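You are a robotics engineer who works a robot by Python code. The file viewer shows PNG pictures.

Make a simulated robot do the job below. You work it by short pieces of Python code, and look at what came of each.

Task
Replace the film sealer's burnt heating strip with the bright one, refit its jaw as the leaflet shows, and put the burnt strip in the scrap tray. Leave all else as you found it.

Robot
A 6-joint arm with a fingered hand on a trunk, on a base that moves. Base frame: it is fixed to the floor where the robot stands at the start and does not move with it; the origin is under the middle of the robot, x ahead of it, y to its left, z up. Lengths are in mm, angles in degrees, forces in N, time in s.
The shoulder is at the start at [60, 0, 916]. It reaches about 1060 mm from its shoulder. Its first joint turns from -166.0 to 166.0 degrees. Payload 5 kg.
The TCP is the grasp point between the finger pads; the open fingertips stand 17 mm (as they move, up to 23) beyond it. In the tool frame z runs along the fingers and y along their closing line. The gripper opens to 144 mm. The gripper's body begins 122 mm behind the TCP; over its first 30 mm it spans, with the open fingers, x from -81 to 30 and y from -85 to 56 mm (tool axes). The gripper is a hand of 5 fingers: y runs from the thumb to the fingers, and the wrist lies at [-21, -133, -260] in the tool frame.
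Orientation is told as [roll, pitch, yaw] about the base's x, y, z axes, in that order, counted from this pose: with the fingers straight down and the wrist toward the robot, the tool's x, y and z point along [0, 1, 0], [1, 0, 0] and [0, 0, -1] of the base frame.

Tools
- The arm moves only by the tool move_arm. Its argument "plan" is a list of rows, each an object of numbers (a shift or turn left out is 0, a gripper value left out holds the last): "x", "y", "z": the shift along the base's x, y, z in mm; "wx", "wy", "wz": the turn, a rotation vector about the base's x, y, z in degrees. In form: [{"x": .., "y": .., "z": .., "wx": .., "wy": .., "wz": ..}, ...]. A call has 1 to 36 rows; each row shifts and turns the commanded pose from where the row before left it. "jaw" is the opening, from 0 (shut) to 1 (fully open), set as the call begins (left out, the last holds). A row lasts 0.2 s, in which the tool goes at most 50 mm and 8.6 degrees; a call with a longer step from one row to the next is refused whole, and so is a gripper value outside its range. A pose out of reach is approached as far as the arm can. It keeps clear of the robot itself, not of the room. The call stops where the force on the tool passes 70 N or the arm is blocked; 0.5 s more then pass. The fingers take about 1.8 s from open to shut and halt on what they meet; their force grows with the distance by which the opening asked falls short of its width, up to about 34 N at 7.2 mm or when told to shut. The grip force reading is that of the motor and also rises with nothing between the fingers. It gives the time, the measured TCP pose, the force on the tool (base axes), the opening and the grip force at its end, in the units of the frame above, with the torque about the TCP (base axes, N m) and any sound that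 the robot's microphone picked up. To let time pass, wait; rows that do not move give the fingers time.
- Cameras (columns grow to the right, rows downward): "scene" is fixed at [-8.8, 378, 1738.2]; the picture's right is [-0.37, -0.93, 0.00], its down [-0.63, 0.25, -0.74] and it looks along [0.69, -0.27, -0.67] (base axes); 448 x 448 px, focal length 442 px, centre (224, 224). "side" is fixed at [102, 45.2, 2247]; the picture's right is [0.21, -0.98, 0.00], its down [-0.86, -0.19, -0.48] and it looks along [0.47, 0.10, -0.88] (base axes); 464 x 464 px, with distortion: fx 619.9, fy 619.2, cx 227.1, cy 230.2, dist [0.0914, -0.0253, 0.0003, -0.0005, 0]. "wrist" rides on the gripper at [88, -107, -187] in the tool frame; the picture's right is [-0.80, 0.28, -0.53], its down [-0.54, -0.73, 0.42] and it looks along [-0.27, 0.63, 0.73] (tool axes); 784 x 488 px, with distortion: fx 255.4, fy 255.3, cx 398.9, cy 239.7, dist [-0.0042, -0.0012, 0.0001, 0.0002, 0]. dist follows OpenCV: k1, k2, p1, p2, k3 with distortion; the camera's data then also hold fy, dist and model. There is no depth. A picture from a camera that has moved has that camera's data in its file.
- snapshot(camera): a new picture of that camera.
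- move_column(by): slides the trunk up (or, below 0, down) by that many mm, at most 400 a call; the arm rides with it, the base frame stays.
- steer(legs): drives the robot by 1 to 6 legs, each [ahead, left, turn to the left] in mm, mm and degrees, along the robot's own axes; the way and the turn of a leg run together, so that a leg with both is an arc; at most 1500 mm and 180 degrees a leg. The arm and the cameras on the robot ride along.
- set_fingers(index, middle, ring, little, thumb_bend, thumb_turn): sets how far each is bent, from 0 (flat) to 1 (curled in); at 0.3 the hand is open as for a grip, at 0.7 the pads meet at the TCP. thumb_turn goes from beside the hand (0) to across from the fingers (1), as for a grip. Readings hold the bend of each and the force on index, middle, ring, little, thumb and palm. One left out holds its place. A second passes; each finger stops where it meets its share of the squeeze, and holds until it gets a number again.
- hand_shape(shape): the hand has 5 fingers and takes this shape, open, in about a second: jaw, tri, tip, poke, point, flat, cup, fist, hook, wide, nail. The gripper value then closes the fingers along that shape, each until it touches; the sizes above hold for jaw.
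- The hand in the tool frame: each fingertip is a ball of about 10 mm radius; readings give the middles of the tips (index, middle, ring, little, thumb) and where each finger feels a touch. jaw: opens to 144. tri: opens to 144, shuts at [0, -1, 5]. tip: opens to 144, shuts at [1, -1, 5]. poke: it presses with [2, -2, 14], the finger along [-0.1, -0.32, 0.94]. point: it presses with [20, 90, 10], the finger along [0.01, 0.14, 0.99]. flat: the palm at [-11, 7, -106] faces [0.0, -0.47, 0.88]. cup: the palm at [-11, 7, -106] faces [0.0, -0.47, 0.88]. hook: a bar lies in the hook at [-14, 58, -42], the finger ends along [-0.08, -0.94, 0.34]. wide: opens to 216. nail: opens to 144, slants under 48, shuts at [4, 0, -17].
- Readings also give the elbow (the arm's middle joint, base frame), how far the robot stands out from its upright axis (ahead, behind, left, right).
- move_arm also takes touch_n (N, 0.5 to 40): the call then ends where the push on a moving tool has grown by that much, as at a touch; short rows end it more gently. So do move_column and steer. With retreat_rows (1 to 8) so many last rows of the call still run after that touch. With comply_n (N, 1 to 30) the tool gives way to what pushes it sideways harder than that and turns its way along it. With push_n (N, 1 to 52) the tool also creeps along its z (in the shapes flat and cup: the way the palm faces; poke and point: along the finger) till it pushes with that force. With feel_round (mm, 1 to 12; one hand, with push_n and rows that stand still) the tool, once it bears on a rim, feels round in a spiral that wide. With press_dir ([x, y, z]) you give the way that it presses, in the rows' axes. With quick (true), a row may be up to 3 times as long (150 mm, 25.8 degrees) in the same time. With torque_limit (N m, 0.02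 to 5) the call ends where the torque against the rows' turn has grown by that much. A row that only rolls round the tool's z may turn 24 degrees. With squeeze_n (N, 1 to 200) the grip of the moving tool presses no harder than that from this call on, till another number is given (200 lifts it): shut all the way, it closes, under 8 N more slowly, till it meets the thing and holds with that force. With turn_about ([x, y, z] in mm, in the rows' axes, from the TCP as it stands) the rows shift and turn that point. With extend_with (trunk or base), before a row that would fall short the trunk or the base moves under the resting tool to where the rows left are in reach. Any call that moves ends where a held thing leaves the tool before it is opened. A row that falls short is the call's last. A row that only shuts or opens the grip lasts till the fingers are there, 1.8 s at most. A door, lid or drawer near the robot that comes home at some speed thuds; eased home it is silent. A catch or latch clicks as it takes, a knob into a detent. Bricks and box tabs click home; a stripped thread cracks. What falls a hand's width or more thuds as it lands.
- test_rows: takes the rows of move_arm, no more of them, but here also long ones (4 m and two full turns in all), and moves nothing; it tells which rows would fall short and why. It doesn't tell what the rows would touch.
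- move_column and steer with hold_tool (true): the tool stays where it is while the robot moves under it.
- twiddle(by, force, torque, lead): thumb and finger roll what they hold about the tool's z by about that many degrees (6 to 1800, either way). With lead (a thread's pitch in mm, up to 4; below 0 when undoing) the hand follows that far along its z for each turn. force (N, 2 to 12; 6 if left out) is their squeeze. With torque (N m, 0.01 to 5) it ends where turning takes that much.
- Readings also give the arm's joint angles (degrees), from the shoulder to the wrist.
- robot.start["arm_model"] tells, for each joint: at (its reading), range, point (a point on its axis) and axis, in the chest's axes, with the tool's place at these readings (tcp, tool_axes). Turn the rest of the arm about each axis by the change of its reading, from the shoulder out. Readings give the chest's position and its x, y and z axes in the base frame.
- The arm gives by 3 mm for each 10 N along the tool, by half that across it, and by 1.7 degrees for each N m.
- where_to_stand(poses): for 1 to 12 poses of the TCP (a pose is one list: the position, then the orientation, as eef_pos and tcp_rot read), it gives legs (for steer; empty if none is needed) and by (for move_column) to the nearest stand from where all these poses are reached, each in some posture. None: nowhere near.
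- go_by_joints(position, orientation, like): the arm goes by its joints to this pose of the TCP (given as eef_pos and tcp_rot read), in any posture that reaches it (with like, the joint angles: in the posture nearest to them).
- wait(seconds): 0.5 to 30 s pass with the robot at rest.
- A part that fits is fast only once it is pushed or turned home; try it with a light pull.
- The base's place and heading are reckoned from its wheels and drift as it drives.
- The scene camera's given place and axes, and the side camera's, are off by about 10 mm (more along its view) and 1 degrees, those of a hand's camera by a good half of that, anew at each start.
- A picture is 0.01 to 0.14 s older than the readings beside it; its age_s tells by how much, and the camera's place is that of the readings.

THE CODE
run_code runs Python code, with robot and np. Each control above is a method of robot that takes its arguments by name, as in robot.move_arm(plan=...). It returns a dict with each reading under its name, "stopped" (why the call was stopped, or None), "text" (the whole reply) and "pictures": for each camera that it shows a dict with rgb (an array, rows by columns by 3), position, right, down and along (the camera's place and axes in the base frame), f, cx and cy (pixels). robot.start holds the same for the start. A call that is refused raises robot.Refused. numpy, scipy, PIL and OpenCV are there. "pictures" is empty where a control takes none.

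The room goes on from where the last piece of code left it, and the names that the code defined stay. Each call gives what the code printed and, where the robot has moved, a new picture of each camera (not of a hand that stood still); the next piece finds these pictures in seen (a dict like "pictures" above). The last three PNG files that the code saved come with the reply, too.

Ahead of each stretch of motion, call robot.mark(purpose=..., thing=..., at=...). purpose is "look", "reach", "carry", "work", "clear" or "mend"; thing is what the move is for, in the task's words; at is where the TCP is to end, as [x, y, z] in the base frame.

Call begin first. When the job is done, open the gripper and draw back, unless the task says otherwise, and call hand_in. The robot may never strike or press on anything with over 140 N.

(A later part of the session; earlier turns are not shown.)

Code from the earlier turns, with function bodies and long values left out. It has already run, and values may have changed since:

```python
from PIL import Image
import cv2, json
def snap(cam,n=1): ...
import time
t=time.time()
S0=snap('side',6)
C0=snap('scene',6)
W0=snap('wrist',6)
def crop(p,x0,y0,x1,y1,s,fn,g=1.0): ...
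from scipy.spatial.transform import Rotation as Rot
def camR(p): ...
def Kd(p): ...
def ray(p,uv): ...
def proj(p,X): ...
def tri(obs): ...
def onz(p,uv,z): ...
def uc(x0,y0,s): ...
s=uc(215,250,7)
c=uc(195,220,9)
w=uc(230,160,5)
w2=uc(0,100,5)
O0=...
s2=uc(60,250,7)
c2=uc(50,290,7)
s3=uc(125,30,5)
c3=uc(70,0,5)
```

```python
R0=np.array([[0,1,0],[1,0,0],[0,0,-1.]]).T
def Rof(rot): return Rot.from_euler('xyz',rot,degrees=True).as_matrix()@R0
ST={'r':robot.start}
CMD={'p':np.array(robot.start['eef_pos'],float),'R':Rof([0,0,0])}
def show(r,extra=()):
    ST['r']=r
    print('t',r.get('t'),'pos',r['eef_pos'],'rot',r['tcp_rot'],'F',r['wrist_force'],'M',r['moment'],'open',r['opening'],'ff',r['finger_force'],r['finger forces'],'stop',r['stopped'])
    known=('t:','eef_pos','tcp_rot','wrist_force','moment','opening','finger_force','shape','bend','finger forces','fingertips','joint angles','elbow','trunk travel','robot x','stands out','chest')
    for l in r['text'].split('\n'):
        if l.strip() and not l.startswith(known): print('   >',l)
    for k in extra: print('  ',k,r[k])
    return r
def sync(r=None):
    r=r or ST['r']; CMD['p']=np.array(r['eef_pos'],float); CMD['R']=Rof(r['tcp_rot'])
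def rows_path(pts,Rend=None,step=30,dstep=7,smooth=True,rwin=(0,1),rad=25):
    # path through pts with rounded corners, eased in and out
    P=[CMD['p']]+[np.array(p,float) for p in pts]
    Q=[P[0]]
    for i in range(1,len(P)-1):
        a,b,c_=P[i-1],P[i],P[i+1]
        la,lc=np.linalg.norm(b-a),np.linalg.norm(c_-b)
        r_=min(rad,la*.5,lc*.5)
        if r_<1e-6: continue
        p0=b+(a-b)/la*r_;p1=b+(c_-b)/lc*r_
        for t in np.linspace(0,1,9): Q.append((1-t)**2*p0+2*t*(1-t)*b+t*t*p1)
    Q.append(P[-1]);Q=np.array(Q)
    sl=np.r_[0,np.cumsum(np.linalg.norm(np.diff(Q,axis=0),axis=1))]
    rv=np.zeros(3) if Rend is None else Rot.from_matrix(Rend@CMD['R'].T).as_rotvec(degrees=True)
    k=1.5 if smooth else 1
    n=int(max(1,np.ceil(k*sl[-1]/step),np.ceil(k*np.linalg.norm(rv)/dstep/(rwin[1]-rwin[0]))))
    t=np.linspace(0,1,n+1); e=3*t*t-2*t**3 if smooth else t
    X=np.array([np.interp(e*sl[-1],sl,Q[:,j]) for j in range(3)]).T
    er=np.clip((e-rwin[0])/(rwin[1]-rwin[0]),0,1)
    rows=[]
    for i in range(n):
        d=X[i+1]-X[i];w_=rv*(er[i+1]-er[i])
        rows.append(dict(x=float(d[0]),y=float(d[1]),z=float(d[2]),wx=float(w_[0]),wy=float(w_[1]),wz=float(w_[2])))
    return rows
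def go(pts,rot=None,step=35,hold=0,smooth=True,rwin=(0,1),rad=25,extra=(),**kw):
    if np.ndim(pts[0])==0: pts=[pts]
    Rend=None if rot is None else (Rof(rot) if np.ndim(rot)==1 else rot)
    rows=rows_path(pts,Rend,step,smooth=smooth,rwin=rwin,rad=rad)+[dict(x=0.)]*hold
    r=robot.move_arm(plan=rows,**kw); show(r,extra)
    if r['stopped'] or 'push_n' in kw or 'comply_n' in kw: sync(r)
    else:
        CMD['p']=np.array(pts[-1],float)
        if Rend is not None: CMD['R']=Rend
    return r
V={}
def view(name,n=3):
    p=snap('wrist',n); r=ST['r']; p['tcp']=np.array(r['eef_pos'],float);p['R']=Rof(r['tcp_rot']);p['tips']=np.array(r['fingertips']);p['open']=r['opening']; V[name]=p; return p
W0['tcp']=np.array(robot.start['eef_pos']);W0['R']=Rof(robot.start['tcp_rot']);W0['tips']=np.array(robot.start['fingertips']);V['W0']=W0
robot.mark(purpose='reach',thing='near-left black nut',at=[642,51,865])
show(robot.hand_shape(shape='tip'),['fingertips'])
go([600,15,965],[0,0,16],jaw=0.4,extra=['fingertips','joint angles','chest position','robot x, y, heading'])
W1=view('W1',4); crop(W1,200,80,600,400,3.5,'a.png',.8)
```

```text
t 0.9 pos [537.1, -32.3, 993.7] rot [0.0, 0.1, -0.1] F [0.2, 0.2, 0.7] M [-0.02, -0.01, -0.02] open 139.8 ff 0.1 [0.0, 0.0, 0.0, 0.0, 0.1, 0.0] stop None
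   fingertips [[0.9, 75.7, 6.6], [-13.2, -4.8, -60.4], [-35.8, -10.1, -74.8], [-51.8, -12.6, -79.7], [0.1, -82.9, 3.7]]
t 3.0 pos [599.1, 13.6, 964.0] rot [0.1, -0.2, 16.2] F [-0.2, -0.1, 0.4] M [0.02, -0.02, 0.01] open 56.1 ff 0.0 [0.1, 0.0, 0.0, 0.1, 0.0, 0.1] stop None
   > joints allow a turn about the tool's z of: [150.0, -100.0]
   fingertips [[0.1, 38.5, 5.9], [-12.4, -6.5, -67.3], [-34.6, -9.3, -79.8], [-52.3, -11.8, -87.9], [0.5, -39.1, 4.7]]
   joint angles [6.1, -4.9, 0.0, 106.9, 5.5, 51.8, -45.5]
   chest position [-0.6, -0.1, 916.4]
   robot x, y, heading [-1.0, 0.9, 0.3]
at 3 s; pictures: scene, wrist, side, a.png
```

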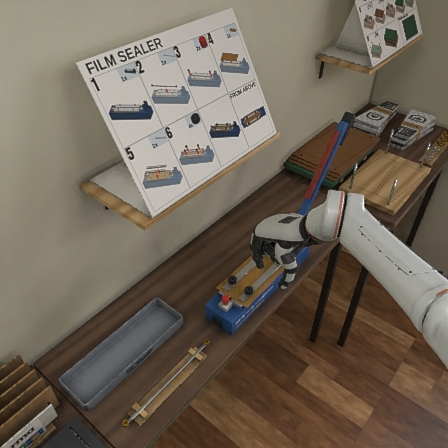

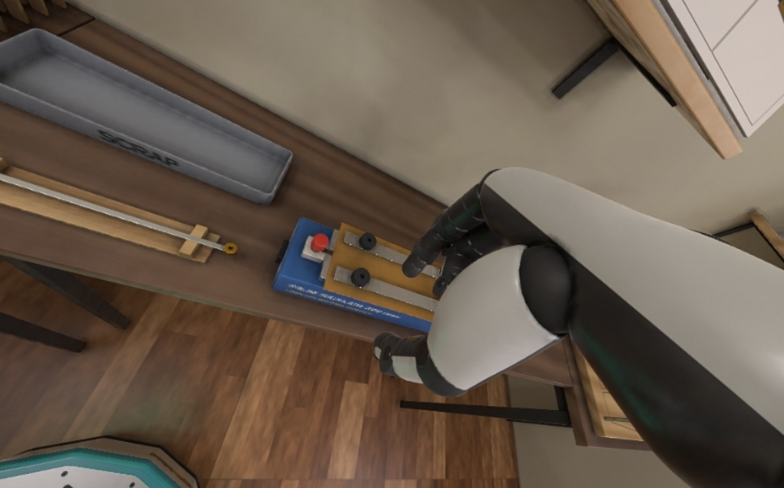

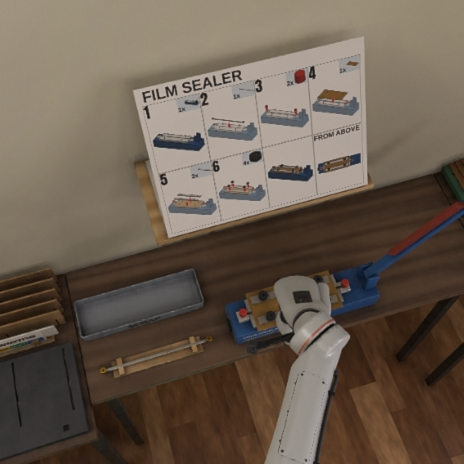

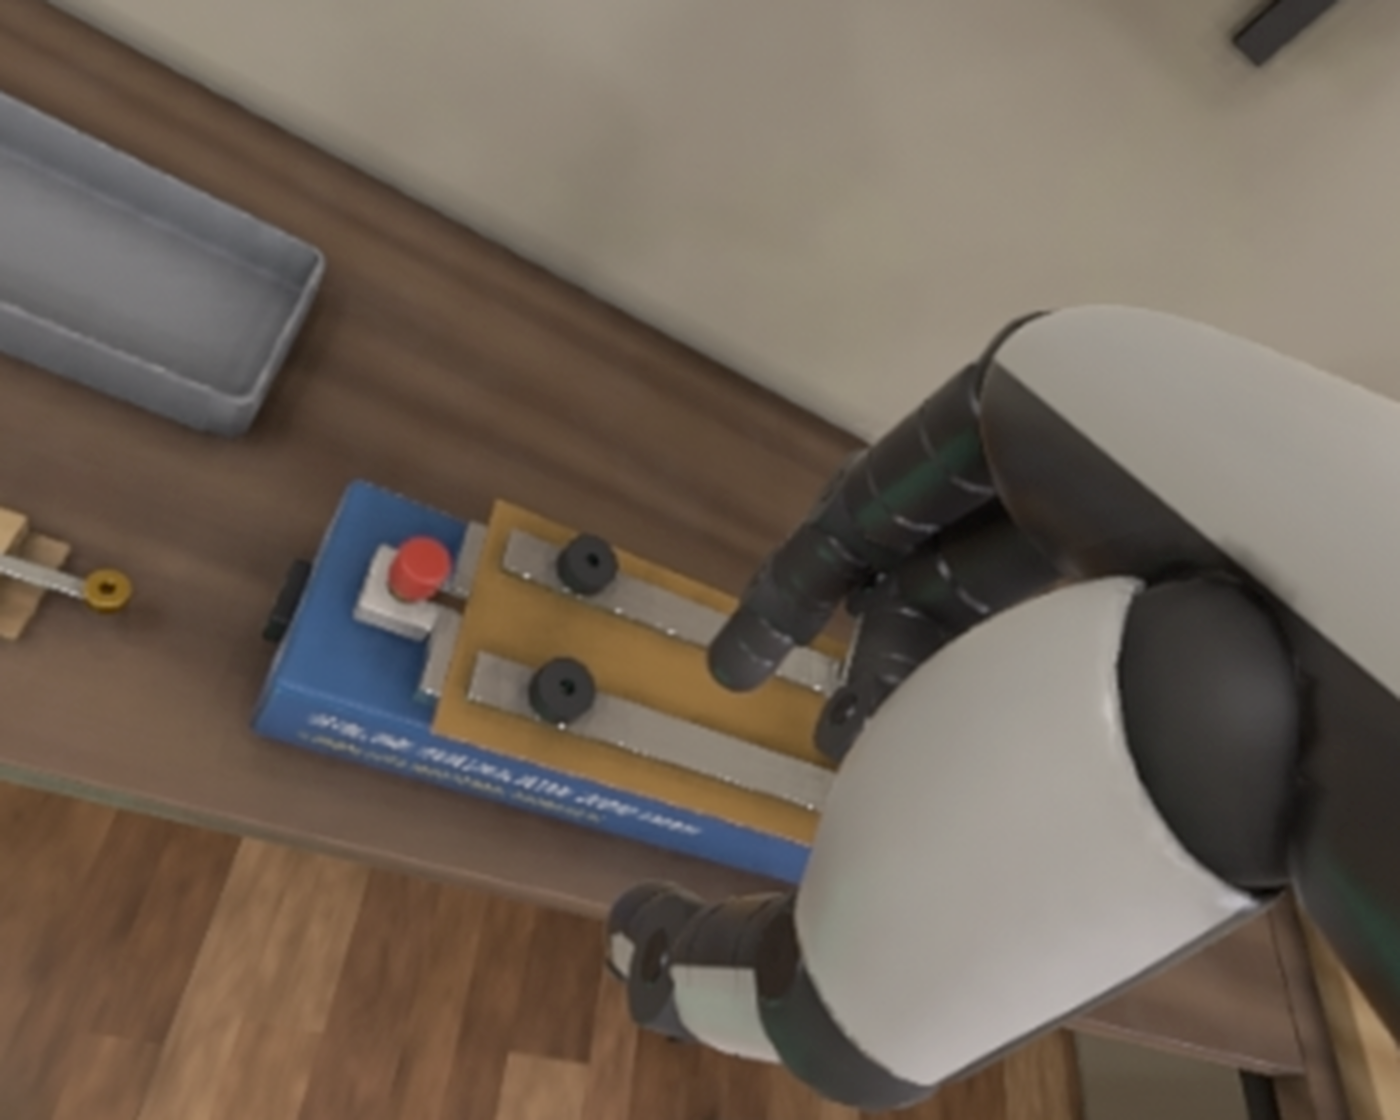

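```python
go([640,48,912],[0,0,28],jaw=0.25,extra=['fingertips','joint angles','chest position','robot x, y, heading'])
W2=view('W2',4); crop(W2,240,160,520,380,5,'a.png',.8)
for p in (W0,W1,W2):
    print(p['R'].T@(p['position']-p['tcp']), (p['R'].T@camR(p)).T.ravel()*100)
```

```text
t 4.2 pos [639.3, 47.7, 910.9] rot [0.1, 0.1, 28.3] F [0.5, 0.5, 0.4] M [0.0, 0.01, 0.01] open 34.9 ff 0.0 [0.1, 0.0, 0.0, 0.0, 0.0, 0.0] stop None
   > joints allow a turn about the tool's z of: [160.0, -90.0]
   fingertips [[0.9, 22.5, 3.1], [-12.3, -4.7, -68.3], [-35.0, -10.4, -80.2], [-52.0, -11.4, -88.6], [0.0, -23.3, 2.2]]
   joint angles [4.1, 5.3, 0.0, 103.1, 15.2, 49.8, -61.4]
   chest position [-0.4, 0.0, 916.4]
   robot x, y, heading [-1.0, 0.9, 0.3]
[  89.32 -107.73 -186.06] [-79.55  28.2  -53.63 -54.28 -72.51  42.39 -26.93  62.83  72.99]
[  90.95 -106.62 -186.61] [-79.62  28.35 -53.46 -54.24 -72.61  42.27 -26.83  62.65  73.18]
[  89.59 -106.84 -186.66] [-79.72  28.15 -53.41 -54.01 -72.79  42.25 -26.98  62.53  73.23]
at 4 s; pictures: scene, wrist, side, a.png
```

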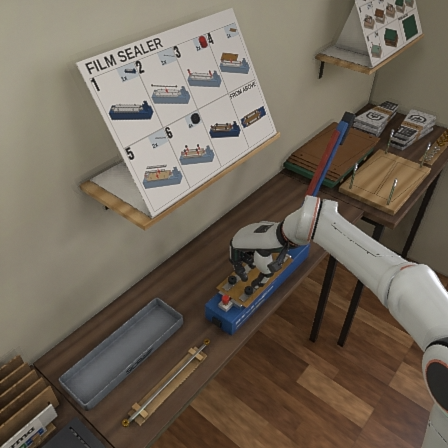

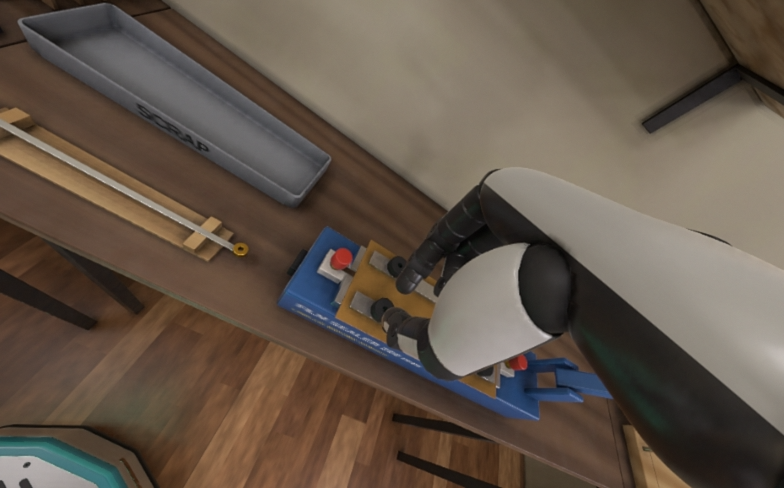

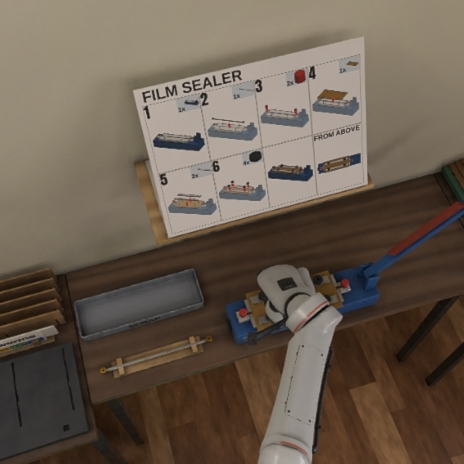

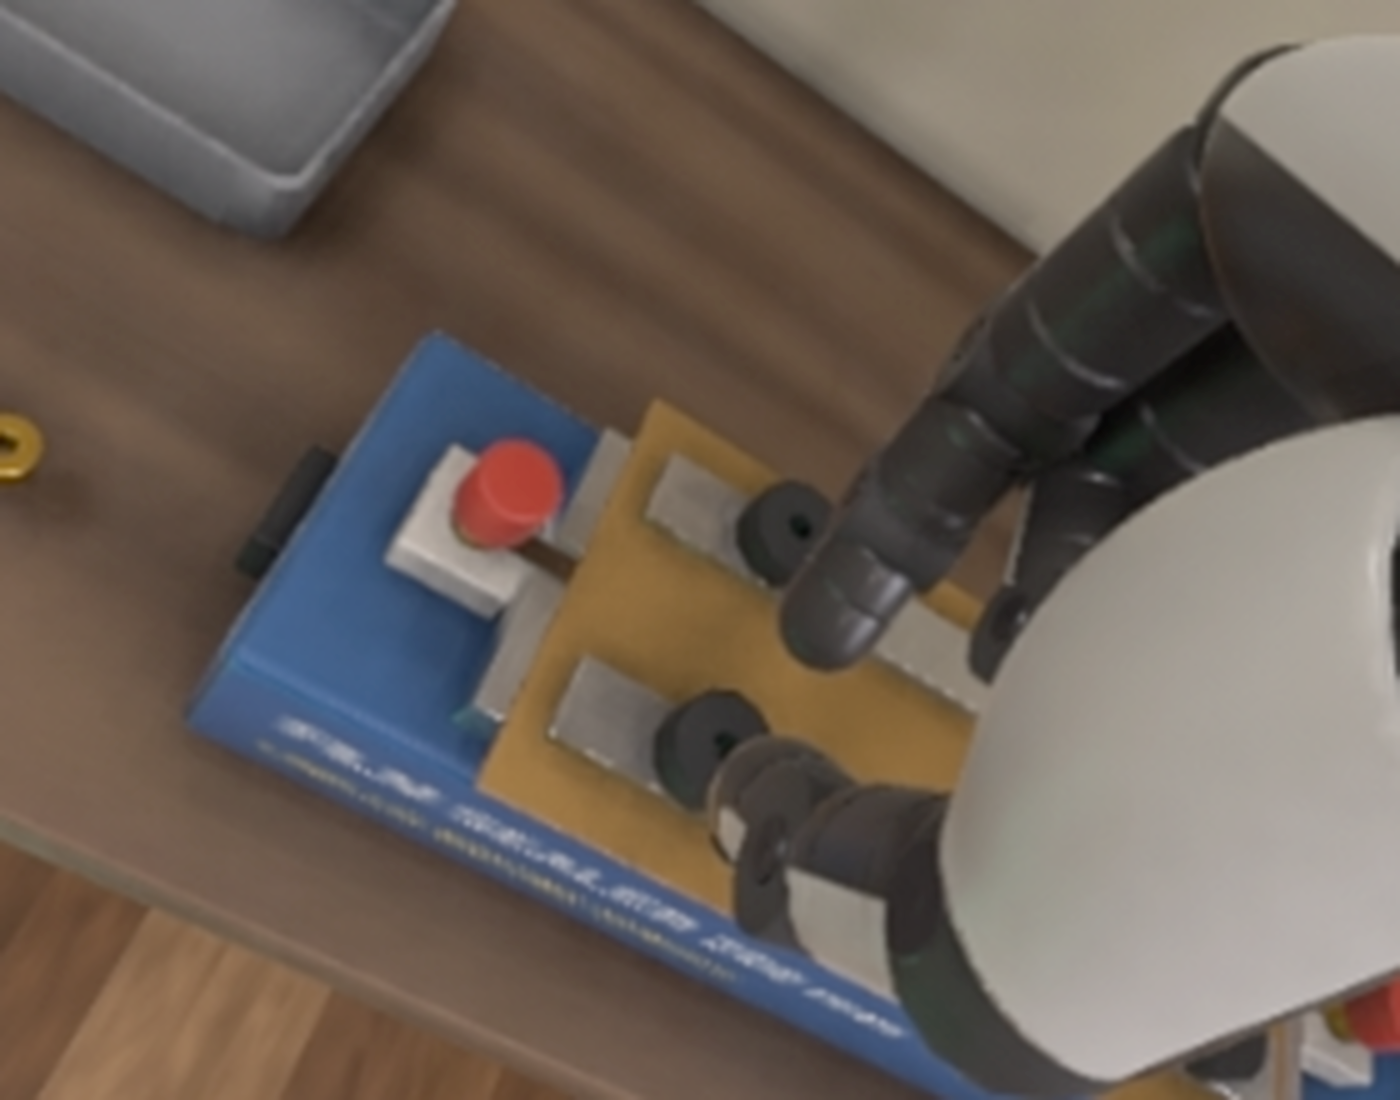

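```python
def cropm(p,x0,y0,x1,y1,s,pts=None,g=.8,rad=0):
    im=p['rgb']
    a=cv2.resize(np.ascontiguousarray(im[y0:y1,x0:x1]),None,fx=s,fy=s,interpolation=cv2.INTER_LANCZOS4)
    a=(255*(a/255.)**g).astype(np.uint8)
    if pts is not None:
        for q in np.atleast_2d(pts):
            X=(q[0]-x0+.5)*s-.5;Y=(q[1]-y0+.5)*s-.5
            if np.isfinite(X) and abs(X)<5000 and abs(Y)<5000: cv2.circle(a,(int(round(X*8)),int(round(Y*8))),int((rad or 1.5)*8),(0,255,0),-1 if not rad else 1,cv2.LINE_AA,3)
    return a
def save(a,fn): Image.fromarray(a).save(fn)
save(cropm(W2,0,0,340,280,4.5),'a.png')
save(cropm(W1,0,0,310,290,4.5),'b.png')
save(cropm(W2,440,320,640,440,7),'c.png')
for p in (W0,W1,W2):
    print(proj(p,p['tcp']+p['tips'][[0,4]]@p['R'].T))
```

```text
[[412.91 228.96]
 [364.88 398.32]]
[[409.43 264.9 ]
 [385.18 339.62]]
[[404.95 275.24]
 [391.86 319.79]]
at 4 s; pictures: a.png, b.png, c.png
```

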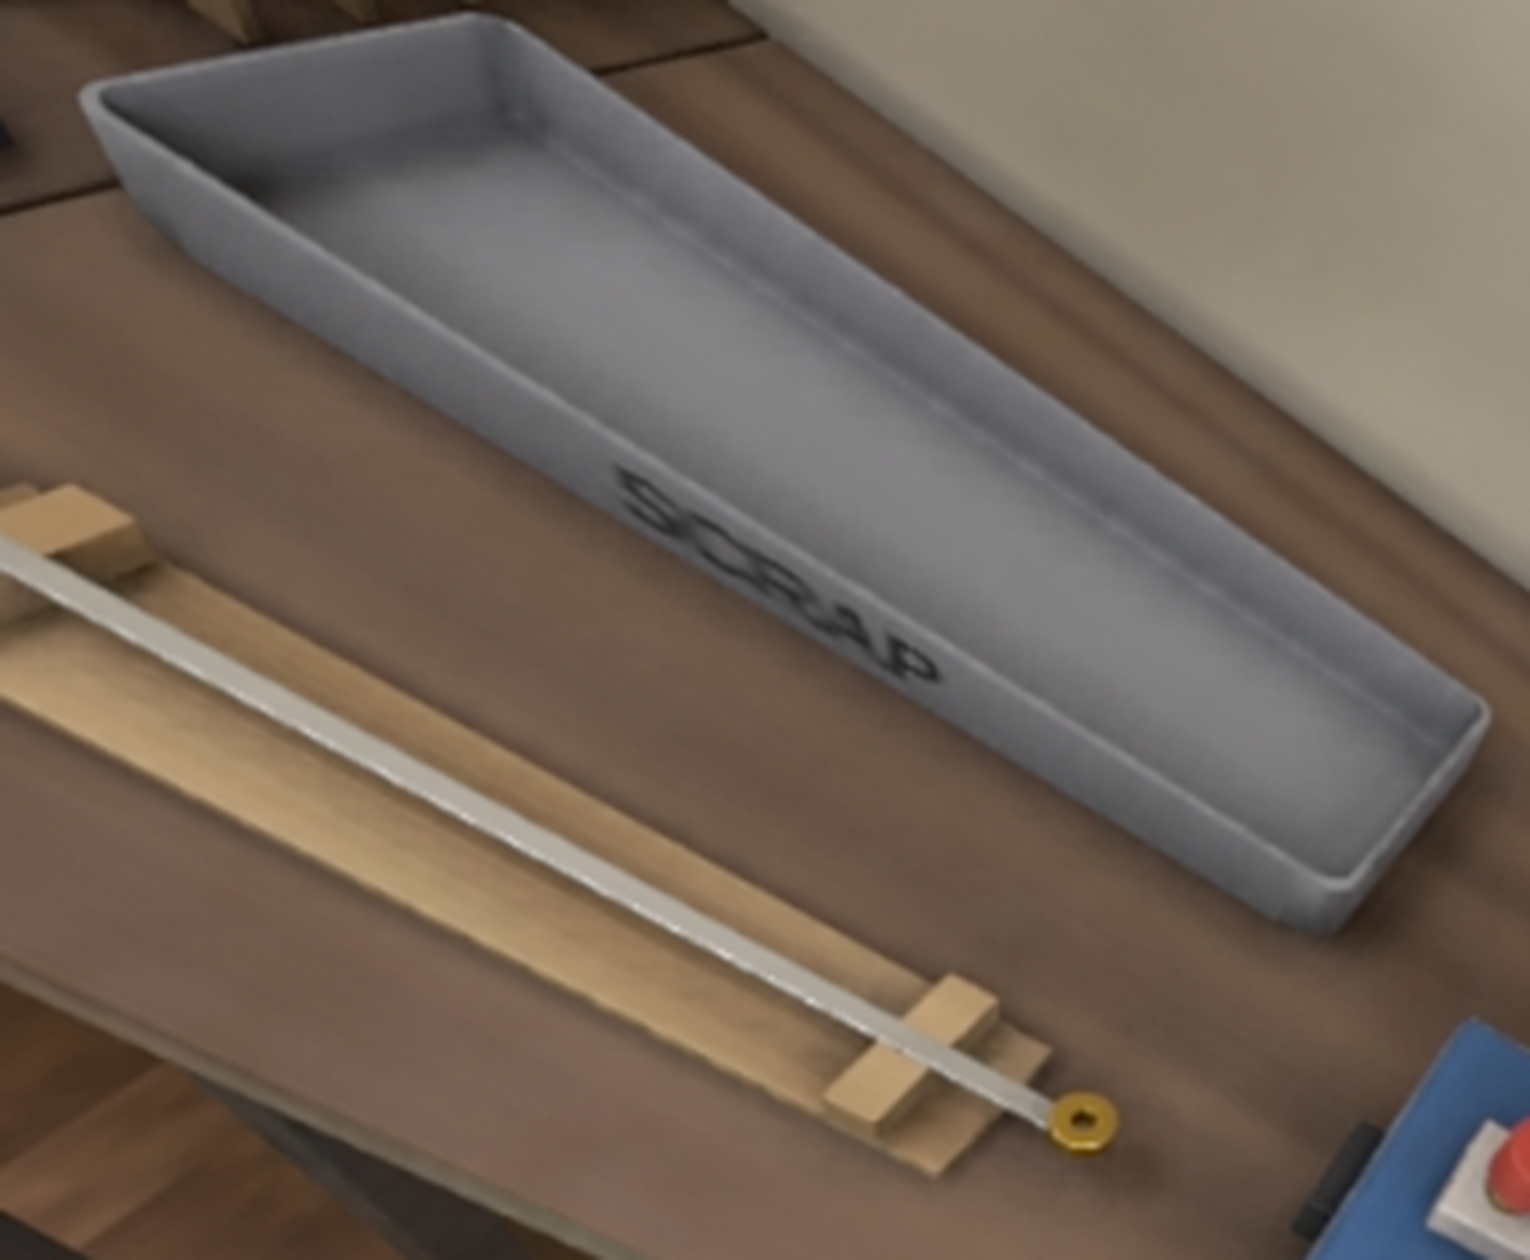

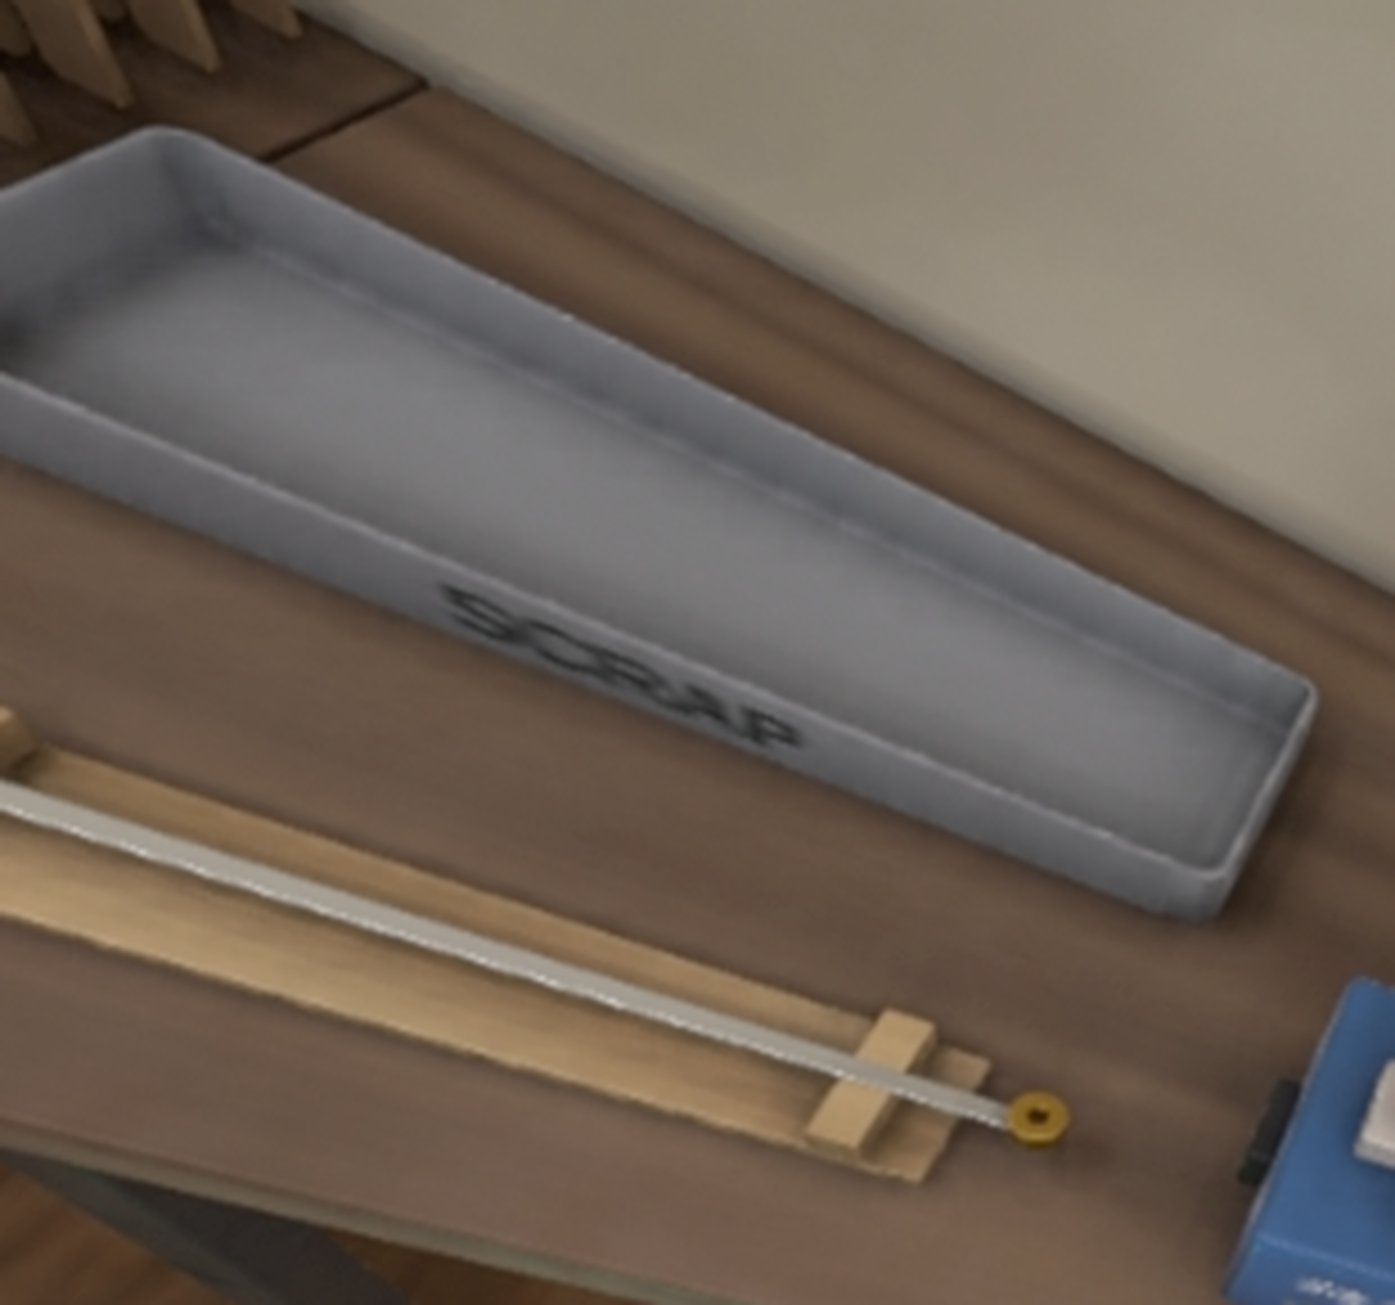

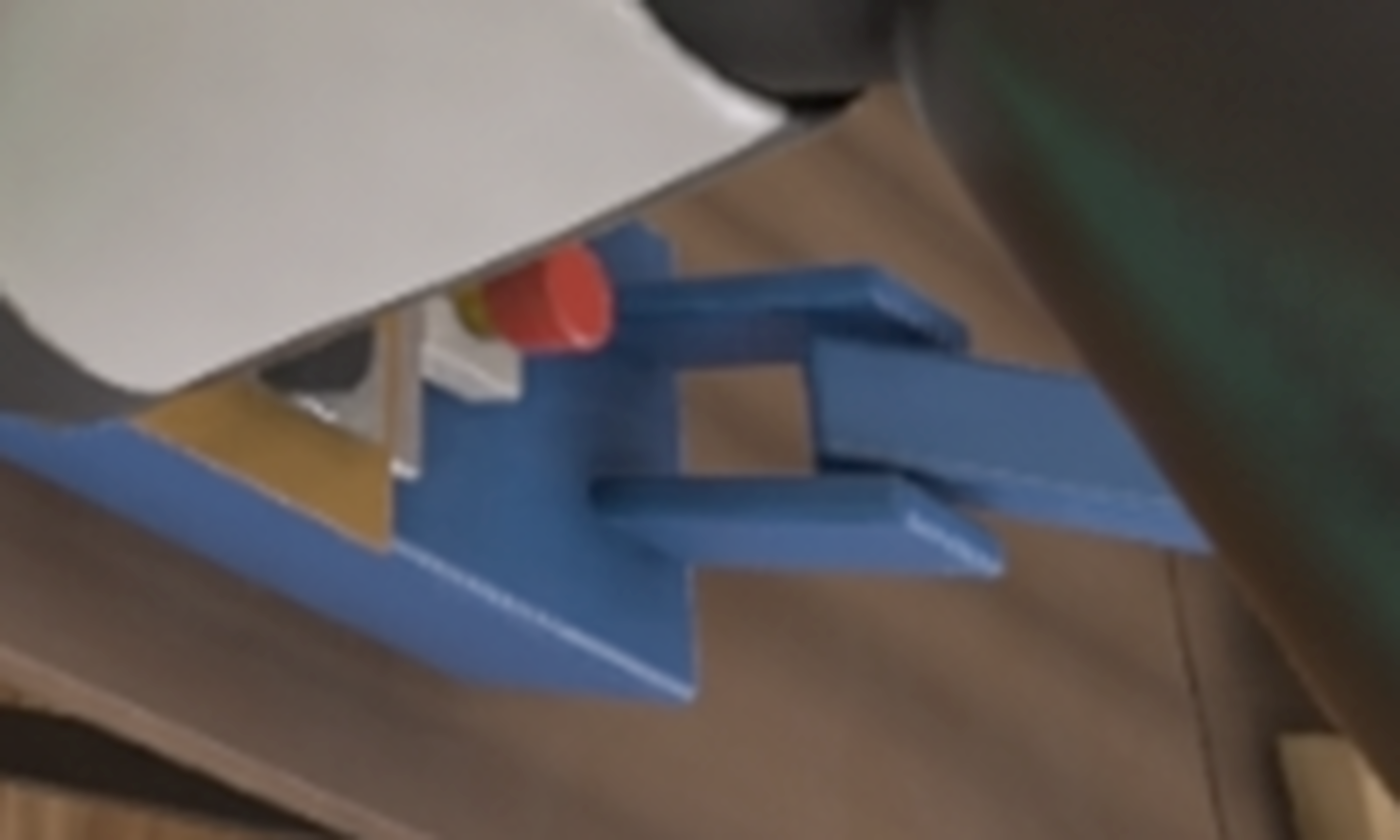

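```python
a1=uc(200,80,3.5);a2=uc(240,160,5);b2=uc(0,0,4.5);b1=uc(0,0,4.5);d2=uc(440,320,7)
V['S0']=S0;V['C0']=C0
OB={}
def add(k,**kw):
    OB.setdefault(k,{}).update(kw)
for k,o in O0.items():
    for p,uv in o: add(k,**{('S0' if p is S0 else 'C0' if p is C0 else 'W0'):uv})
add('FL',W1=a1(594,561),W2=a2(800,527));add('NL',W1=a1(567,687),W2=a2(724,743))
add('redL',W1=a1(424,563),W2=a2(521,482));add('covFL',W1=a1(497,500),W2=a2(657,399));add('covNL',W1=a1(433,734),W2=a2(478,789))
add('baseNLb',W1=a1(253,728),W2=a2(186,721));add('baseNLt',W1=a1(274,685),W2=a2(238,654));add('baseFLt',W1=a1(354,480),W2=a2(437,330))
add('eyeR',W1=b1(1038,1114),W2=b2(1084,1118));add('trayFR',W1=b1(1310,688),W2=b2(1484,708));add('trayNR',W1=b1(1212,874),W2=b2(1338,884))
add('trayFL',W1=b1(168,130),W2=b2(488,17));add('trayNL',W2=b2(90,95));add('restNR',W1=b1(922,1182),W2=b2(937,1176))
add('restFR',W0=w2(938,597),W1=b1(990,1058),W2=b2(1052,1048),S0=s2(974,602))
add('blkA',W0=w2(806,563),W1=b1(886,1008),W2=b2(951,973));add('blkB',W0=w2(866,570),W1=b1(935,1019),W2=b2(998,998))
add('blkC',W0=w2(766,706),W1=b1(806,1135),W2=b2(825,1098))
add('tabFL',W1=b1(430,86),W2=b2(773,37),S0=s2(38,168))
add('covNR',W2=d2(386,551));add('redR',W2=d2(579,296),S0=s(912,230))
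add('baseNRt',W2=d2(693,695),S0=s(1150,316),W0=w(1152,513))
add('barNLn',W0=w(389,383),W1=a1(470,697),W2=a2(550,733));add('barNLf',W0=w(391,324),W1=a1(479,653),W2=a2(586,657))
add('barFLn',W0=w(393,215),W1=a1(503,568),W2=a2(646,513));add('barFLf',W0=w(394,165),W1=a1(512,532),W2=a2(676,453))
# SIFT
hm=np.full((488,784),255,np.uint8)
cv2.fillPoly(hm,[np.array([[340,440],[360,330],[395,245],[480,160],[560,160],[784,240],[784,488],[630,488],[560,370],[470,420]])],0)
sift=cv2.SIFT_create(contrastThreshold=0.012)
def feats(p):
    if 'kp' not in p:
        g=cv2.cvtColor(p['rgb'],cv2.COLOR_RGB2GRAY); kp,de=sift.detectAndCompute(g,hm); p['kp']=np.array([k.pt for k in kp])-0.25;p['de']=de
    return p['kp'],p['de']
def match(a,b,th=5):
    ka,da=feats(V[a]);kb,db=feats(V[b]); out=[]
    for m,n in cv2.BFMatcher().knnMatch(da,db,k=2):
        if m.distance<.7*n.distance:
            X,r=tri([(V[a],ka[m.queryIdx]),(V[b],kb[m.trainIdx])])
            if np.abs(r).max()<th and -150<X[2]<1500 and np.linalg.norm(X-V[a]['position'])>150: out.append((ka[m.queryIdx],kb[m.trainIdx],X,np.abs(r).max()))
    return out
for a,b in (('W0','W1'),('W1','W2'),('W0','W2')):
    m=match(a,b);print(a,b,len(m),np.median([x[3] for x in m]),np.sort([x[2][2] for x in m]).round())
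save(np.vstack([cropm(W0,330,200,480,290,7,proj(W0,W0['tcp']+W0['tips'][[0,4]]@W0['R'].T)),cropm(W1,330,225,480,315,7,proj(W1,W1['tcp']+W1['tips'][[0,4]]@W1['R'].T))]),'a.png')
```

```text
W0 W1 176 0.17500518067140547 [-132. -115. -113. -113.  -87.  -87.  -81.  -80.  -77.  -73.  -72.  -72.  -66.  -65.  -65.  -59.  -56.  -55.  -55.  -54.  -54.  -54.  -52.  -51.  -51.  -48.
  -48.  -46.  -45.  -45.  -43.  -42.  -42.  -41.  -41.  -41.  -41.  -39.  -38.  -38.  -38.  -36.  -35.  -34.  -32.  -30.  -29.  -29.  -28.  -27.  -26.  -24.
  -23.  -21.  -21.  -21.  -21.  -20.  -20.  -19.  -13.   -9.   -7.   -6.   -6.   -5.   -3.   -2.   -1.    6.    9.   13.   13.   17.   21.   22.   23.   31.
   45.   58.   71.  278.  655.  680.  741.  771.  775.  776.  779.  780.  780.  785.  786.  788.  789.  791.  792.  793.  793.  793.  795.  796.  798.  800.
  801.  801.  801.  803.  803.  803.  803.  803.  804.  805.  806.  808.  808.  809.  811.  812.  813.  815.  815.  823.  823.  823.  823.  824.  829.  830.
  830.  833.  833.  834.  835.  845.  845.  852.  854.  854.  856.  856.  857.  857.  857.  857.  858.  858.  859.  860.  860.  861.  861.  865.  867.  868.
  868.  872.  873.  875.  883.  886.  894.  895.  899.  901.  902. 1086. 1092. 1093. 1099. 1171. 1196. 1207. 1419. 1421.]
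W1 W2 170 0.24987119756866605 [-143. -139. -129. -125. -109. -109. -109. -105.  -93.  -92.  -87.  -87.  -86.  -85.  -83.  -83.  -81.  -79.  -77.  -68.  -66.  -62.  -62.  -62.  -61.  -56.
  -55.  -55.  -47.  -46.  -45.  -44.  -43.  -42.  -41.  -39.  -38.  -38.  -37.  -35.  -32.  -22.  -20.  -18.  -16.  -13.   -7.   -1.    4.   14.   15.   18.
   25.   26.   28.   40.   40.   40.  100.  162.  166.  224.  231.  234.  264.  435.  530.  579.  651.  704.  705.  732.  733.  739.  743.  743.  744.  748.
  750.  753.  754.  754.  755.  760.  761.  761.  765.  765.  765.  765.  767.  771.  771.  772.  774.  774.  775.  775.  777.  778.  778.  778.  779.  779.
  779.  779.  779.  779.  781.  781.  782.  783.  783.  784.  784.  784.  785.  787.  787.  789.  789.  790.  790.  793.  793.  794.  794.  795.  795.  796.
  796.  797.  797.  797.  798.  805.  812.  812.  813.  813.  818.  820.  820.  827.  828.  837.  840.  840.  841.  845.  850.  851.  862.  862.  862.  862.
  875.  883.  897.  916.  923.  924.  931.  933.  967. 1085. 1096. 1097. 1097. 1099.]
W0 W2 117 0.23081333747461485 [-102.  -86.  -86.  -81.  -80.  -77.  -76.  -76.  -75.  -75.  -73.  -71.  -68.  -68.  -64.  -62.  -62.  -62.  -61.  -61.  -60.  -57.  -55.  -55.  -55.  -49.
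  -48.  -47.  -45.  -44.  -44.  -44.  -41.  -39.  -38.  -37.  -35.  -35.  -33.  -30.  -29.  -26.  -23.  -22.  -21.  -16.   -7.   -5.    2.    2.   43.   43.
   50.   90.  102.  613.  644.  646.  669.  674.  719.  758.  764.  766.  773.  775.  776.  777.  778.  783.  784.  784.  785.  786.  787.  787.  787.  787.
  788.  790.  790.  791.  791.  794.  794.  795.  796.  799.  799.  800.  800.  802.  804.  807.  816.  822.  827.  828.  831.  831.  842.  850.  852.  855.
  857.  857.  857.  860.  863.  865.  876.  877.  898.  910. 1085. 1096. 1097.]
at 4 s; pictures: a.png
```

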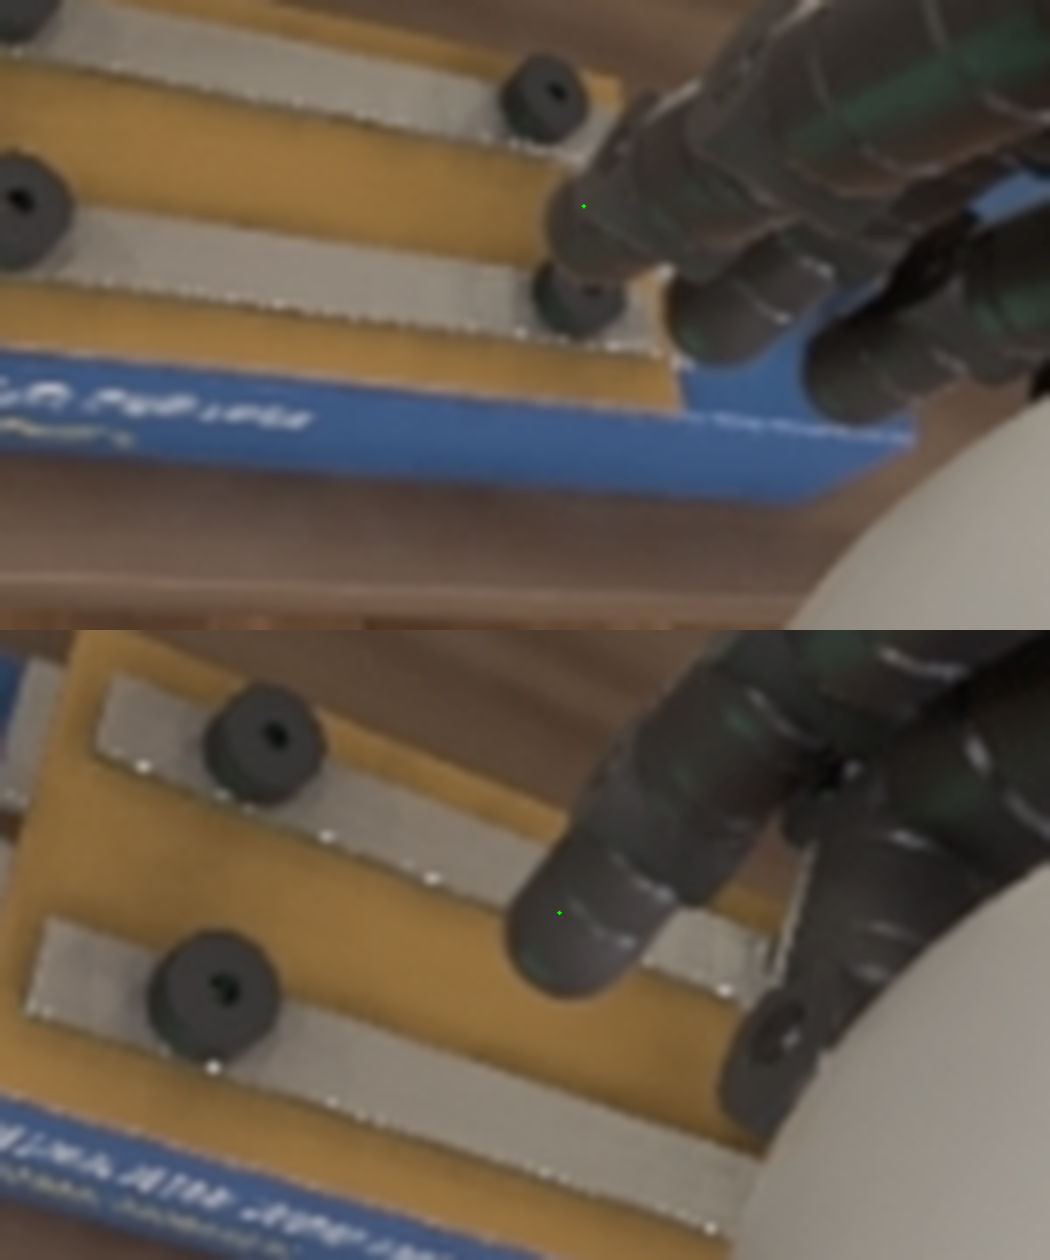

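```python
r=robot.snapshot(camera='wrist');print(r['text']); print({k:v for k,v in r['pictures']['wrist'].items() if k!='rgb'})
save(cropm(W2,350,240,470,350,9,proj(W2,W2['tcp']+W2['tips'][[0,4]]@W2['R'].T),g=.6),'a.png')
```

```text
taken
{'position': array([ 503.2,   75.8, 1097.9]), 'right': array([ 0.63, -0.57,  0.53]), 'down': array([-0.39, -0.82, -0.42]), 'along': array([ 0.68,  0.06, -0.73]), 'f': 255.4, 'cx': 398.9, 'cy': 239.7, 'fy': 255.3, 'dist': array([-0., -0.,  0.,  0.,  0.]), 'model': 'radial', 'age_s': 0.048}
at 4 s; pictures: a.png
```

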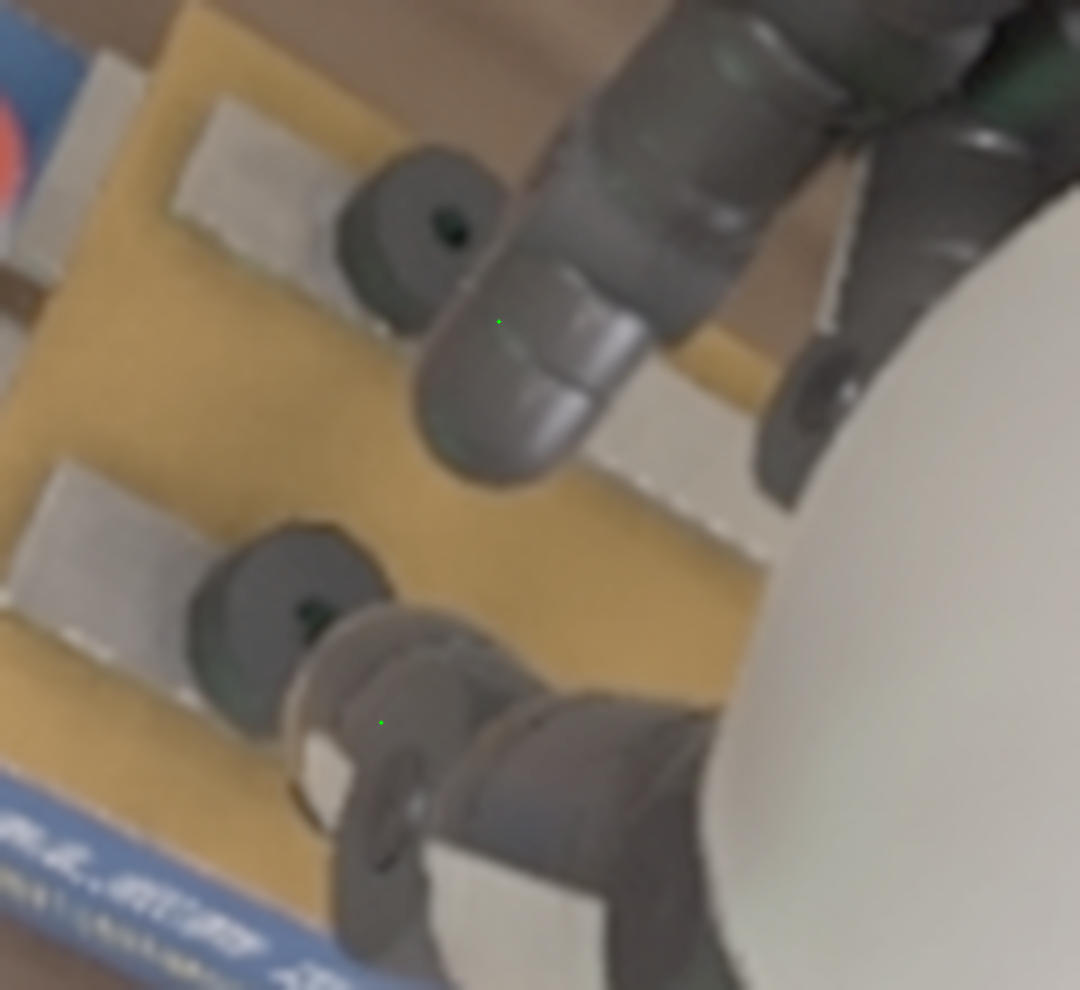

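```python
r=show(robot.wait(seconds=0.5),['fingertips','bend'])
W2b=view('W2b',3);print(W2b['position'],np.abs(W2b['rgb'].astype(float)-W2['rgb']).mean())
save(cropm(W2b,350,240,470,350,9,proj(W2b,W2b['tcp']+W2b['tips'][[0,4]]@W2b['R'].T),g=.6),'a.png')
```

```text
t 4.7 pos [639.2, 47.5, 910.9] rot [0.1, 0.0, 28.2] F [-0.5, 0.1, 0.3] M [0.0, 0.03, -0.02] open 35.3 ff 0.1 [0.0, 0.1, 0.0, 0.0, 0.0, 0.0] stop None
   > mean force: [0.43, -0.04, 0.11]
   fingertips [[0.2, 27.6, 4.8], [-11.8, -4.5, -66.7], [-34.7, -10.1, -77.5], [-51.6, -12.2, -87.2], [0.2, -30.3, 4.3]]
   bend [0.6, 0.93, 0.95, 0.96, 0.61, 1.0]
[ 502.7   75.4 1097.8] 6.495614998048399
at 5 s; pictures: scene, wrist, side, a.png
```

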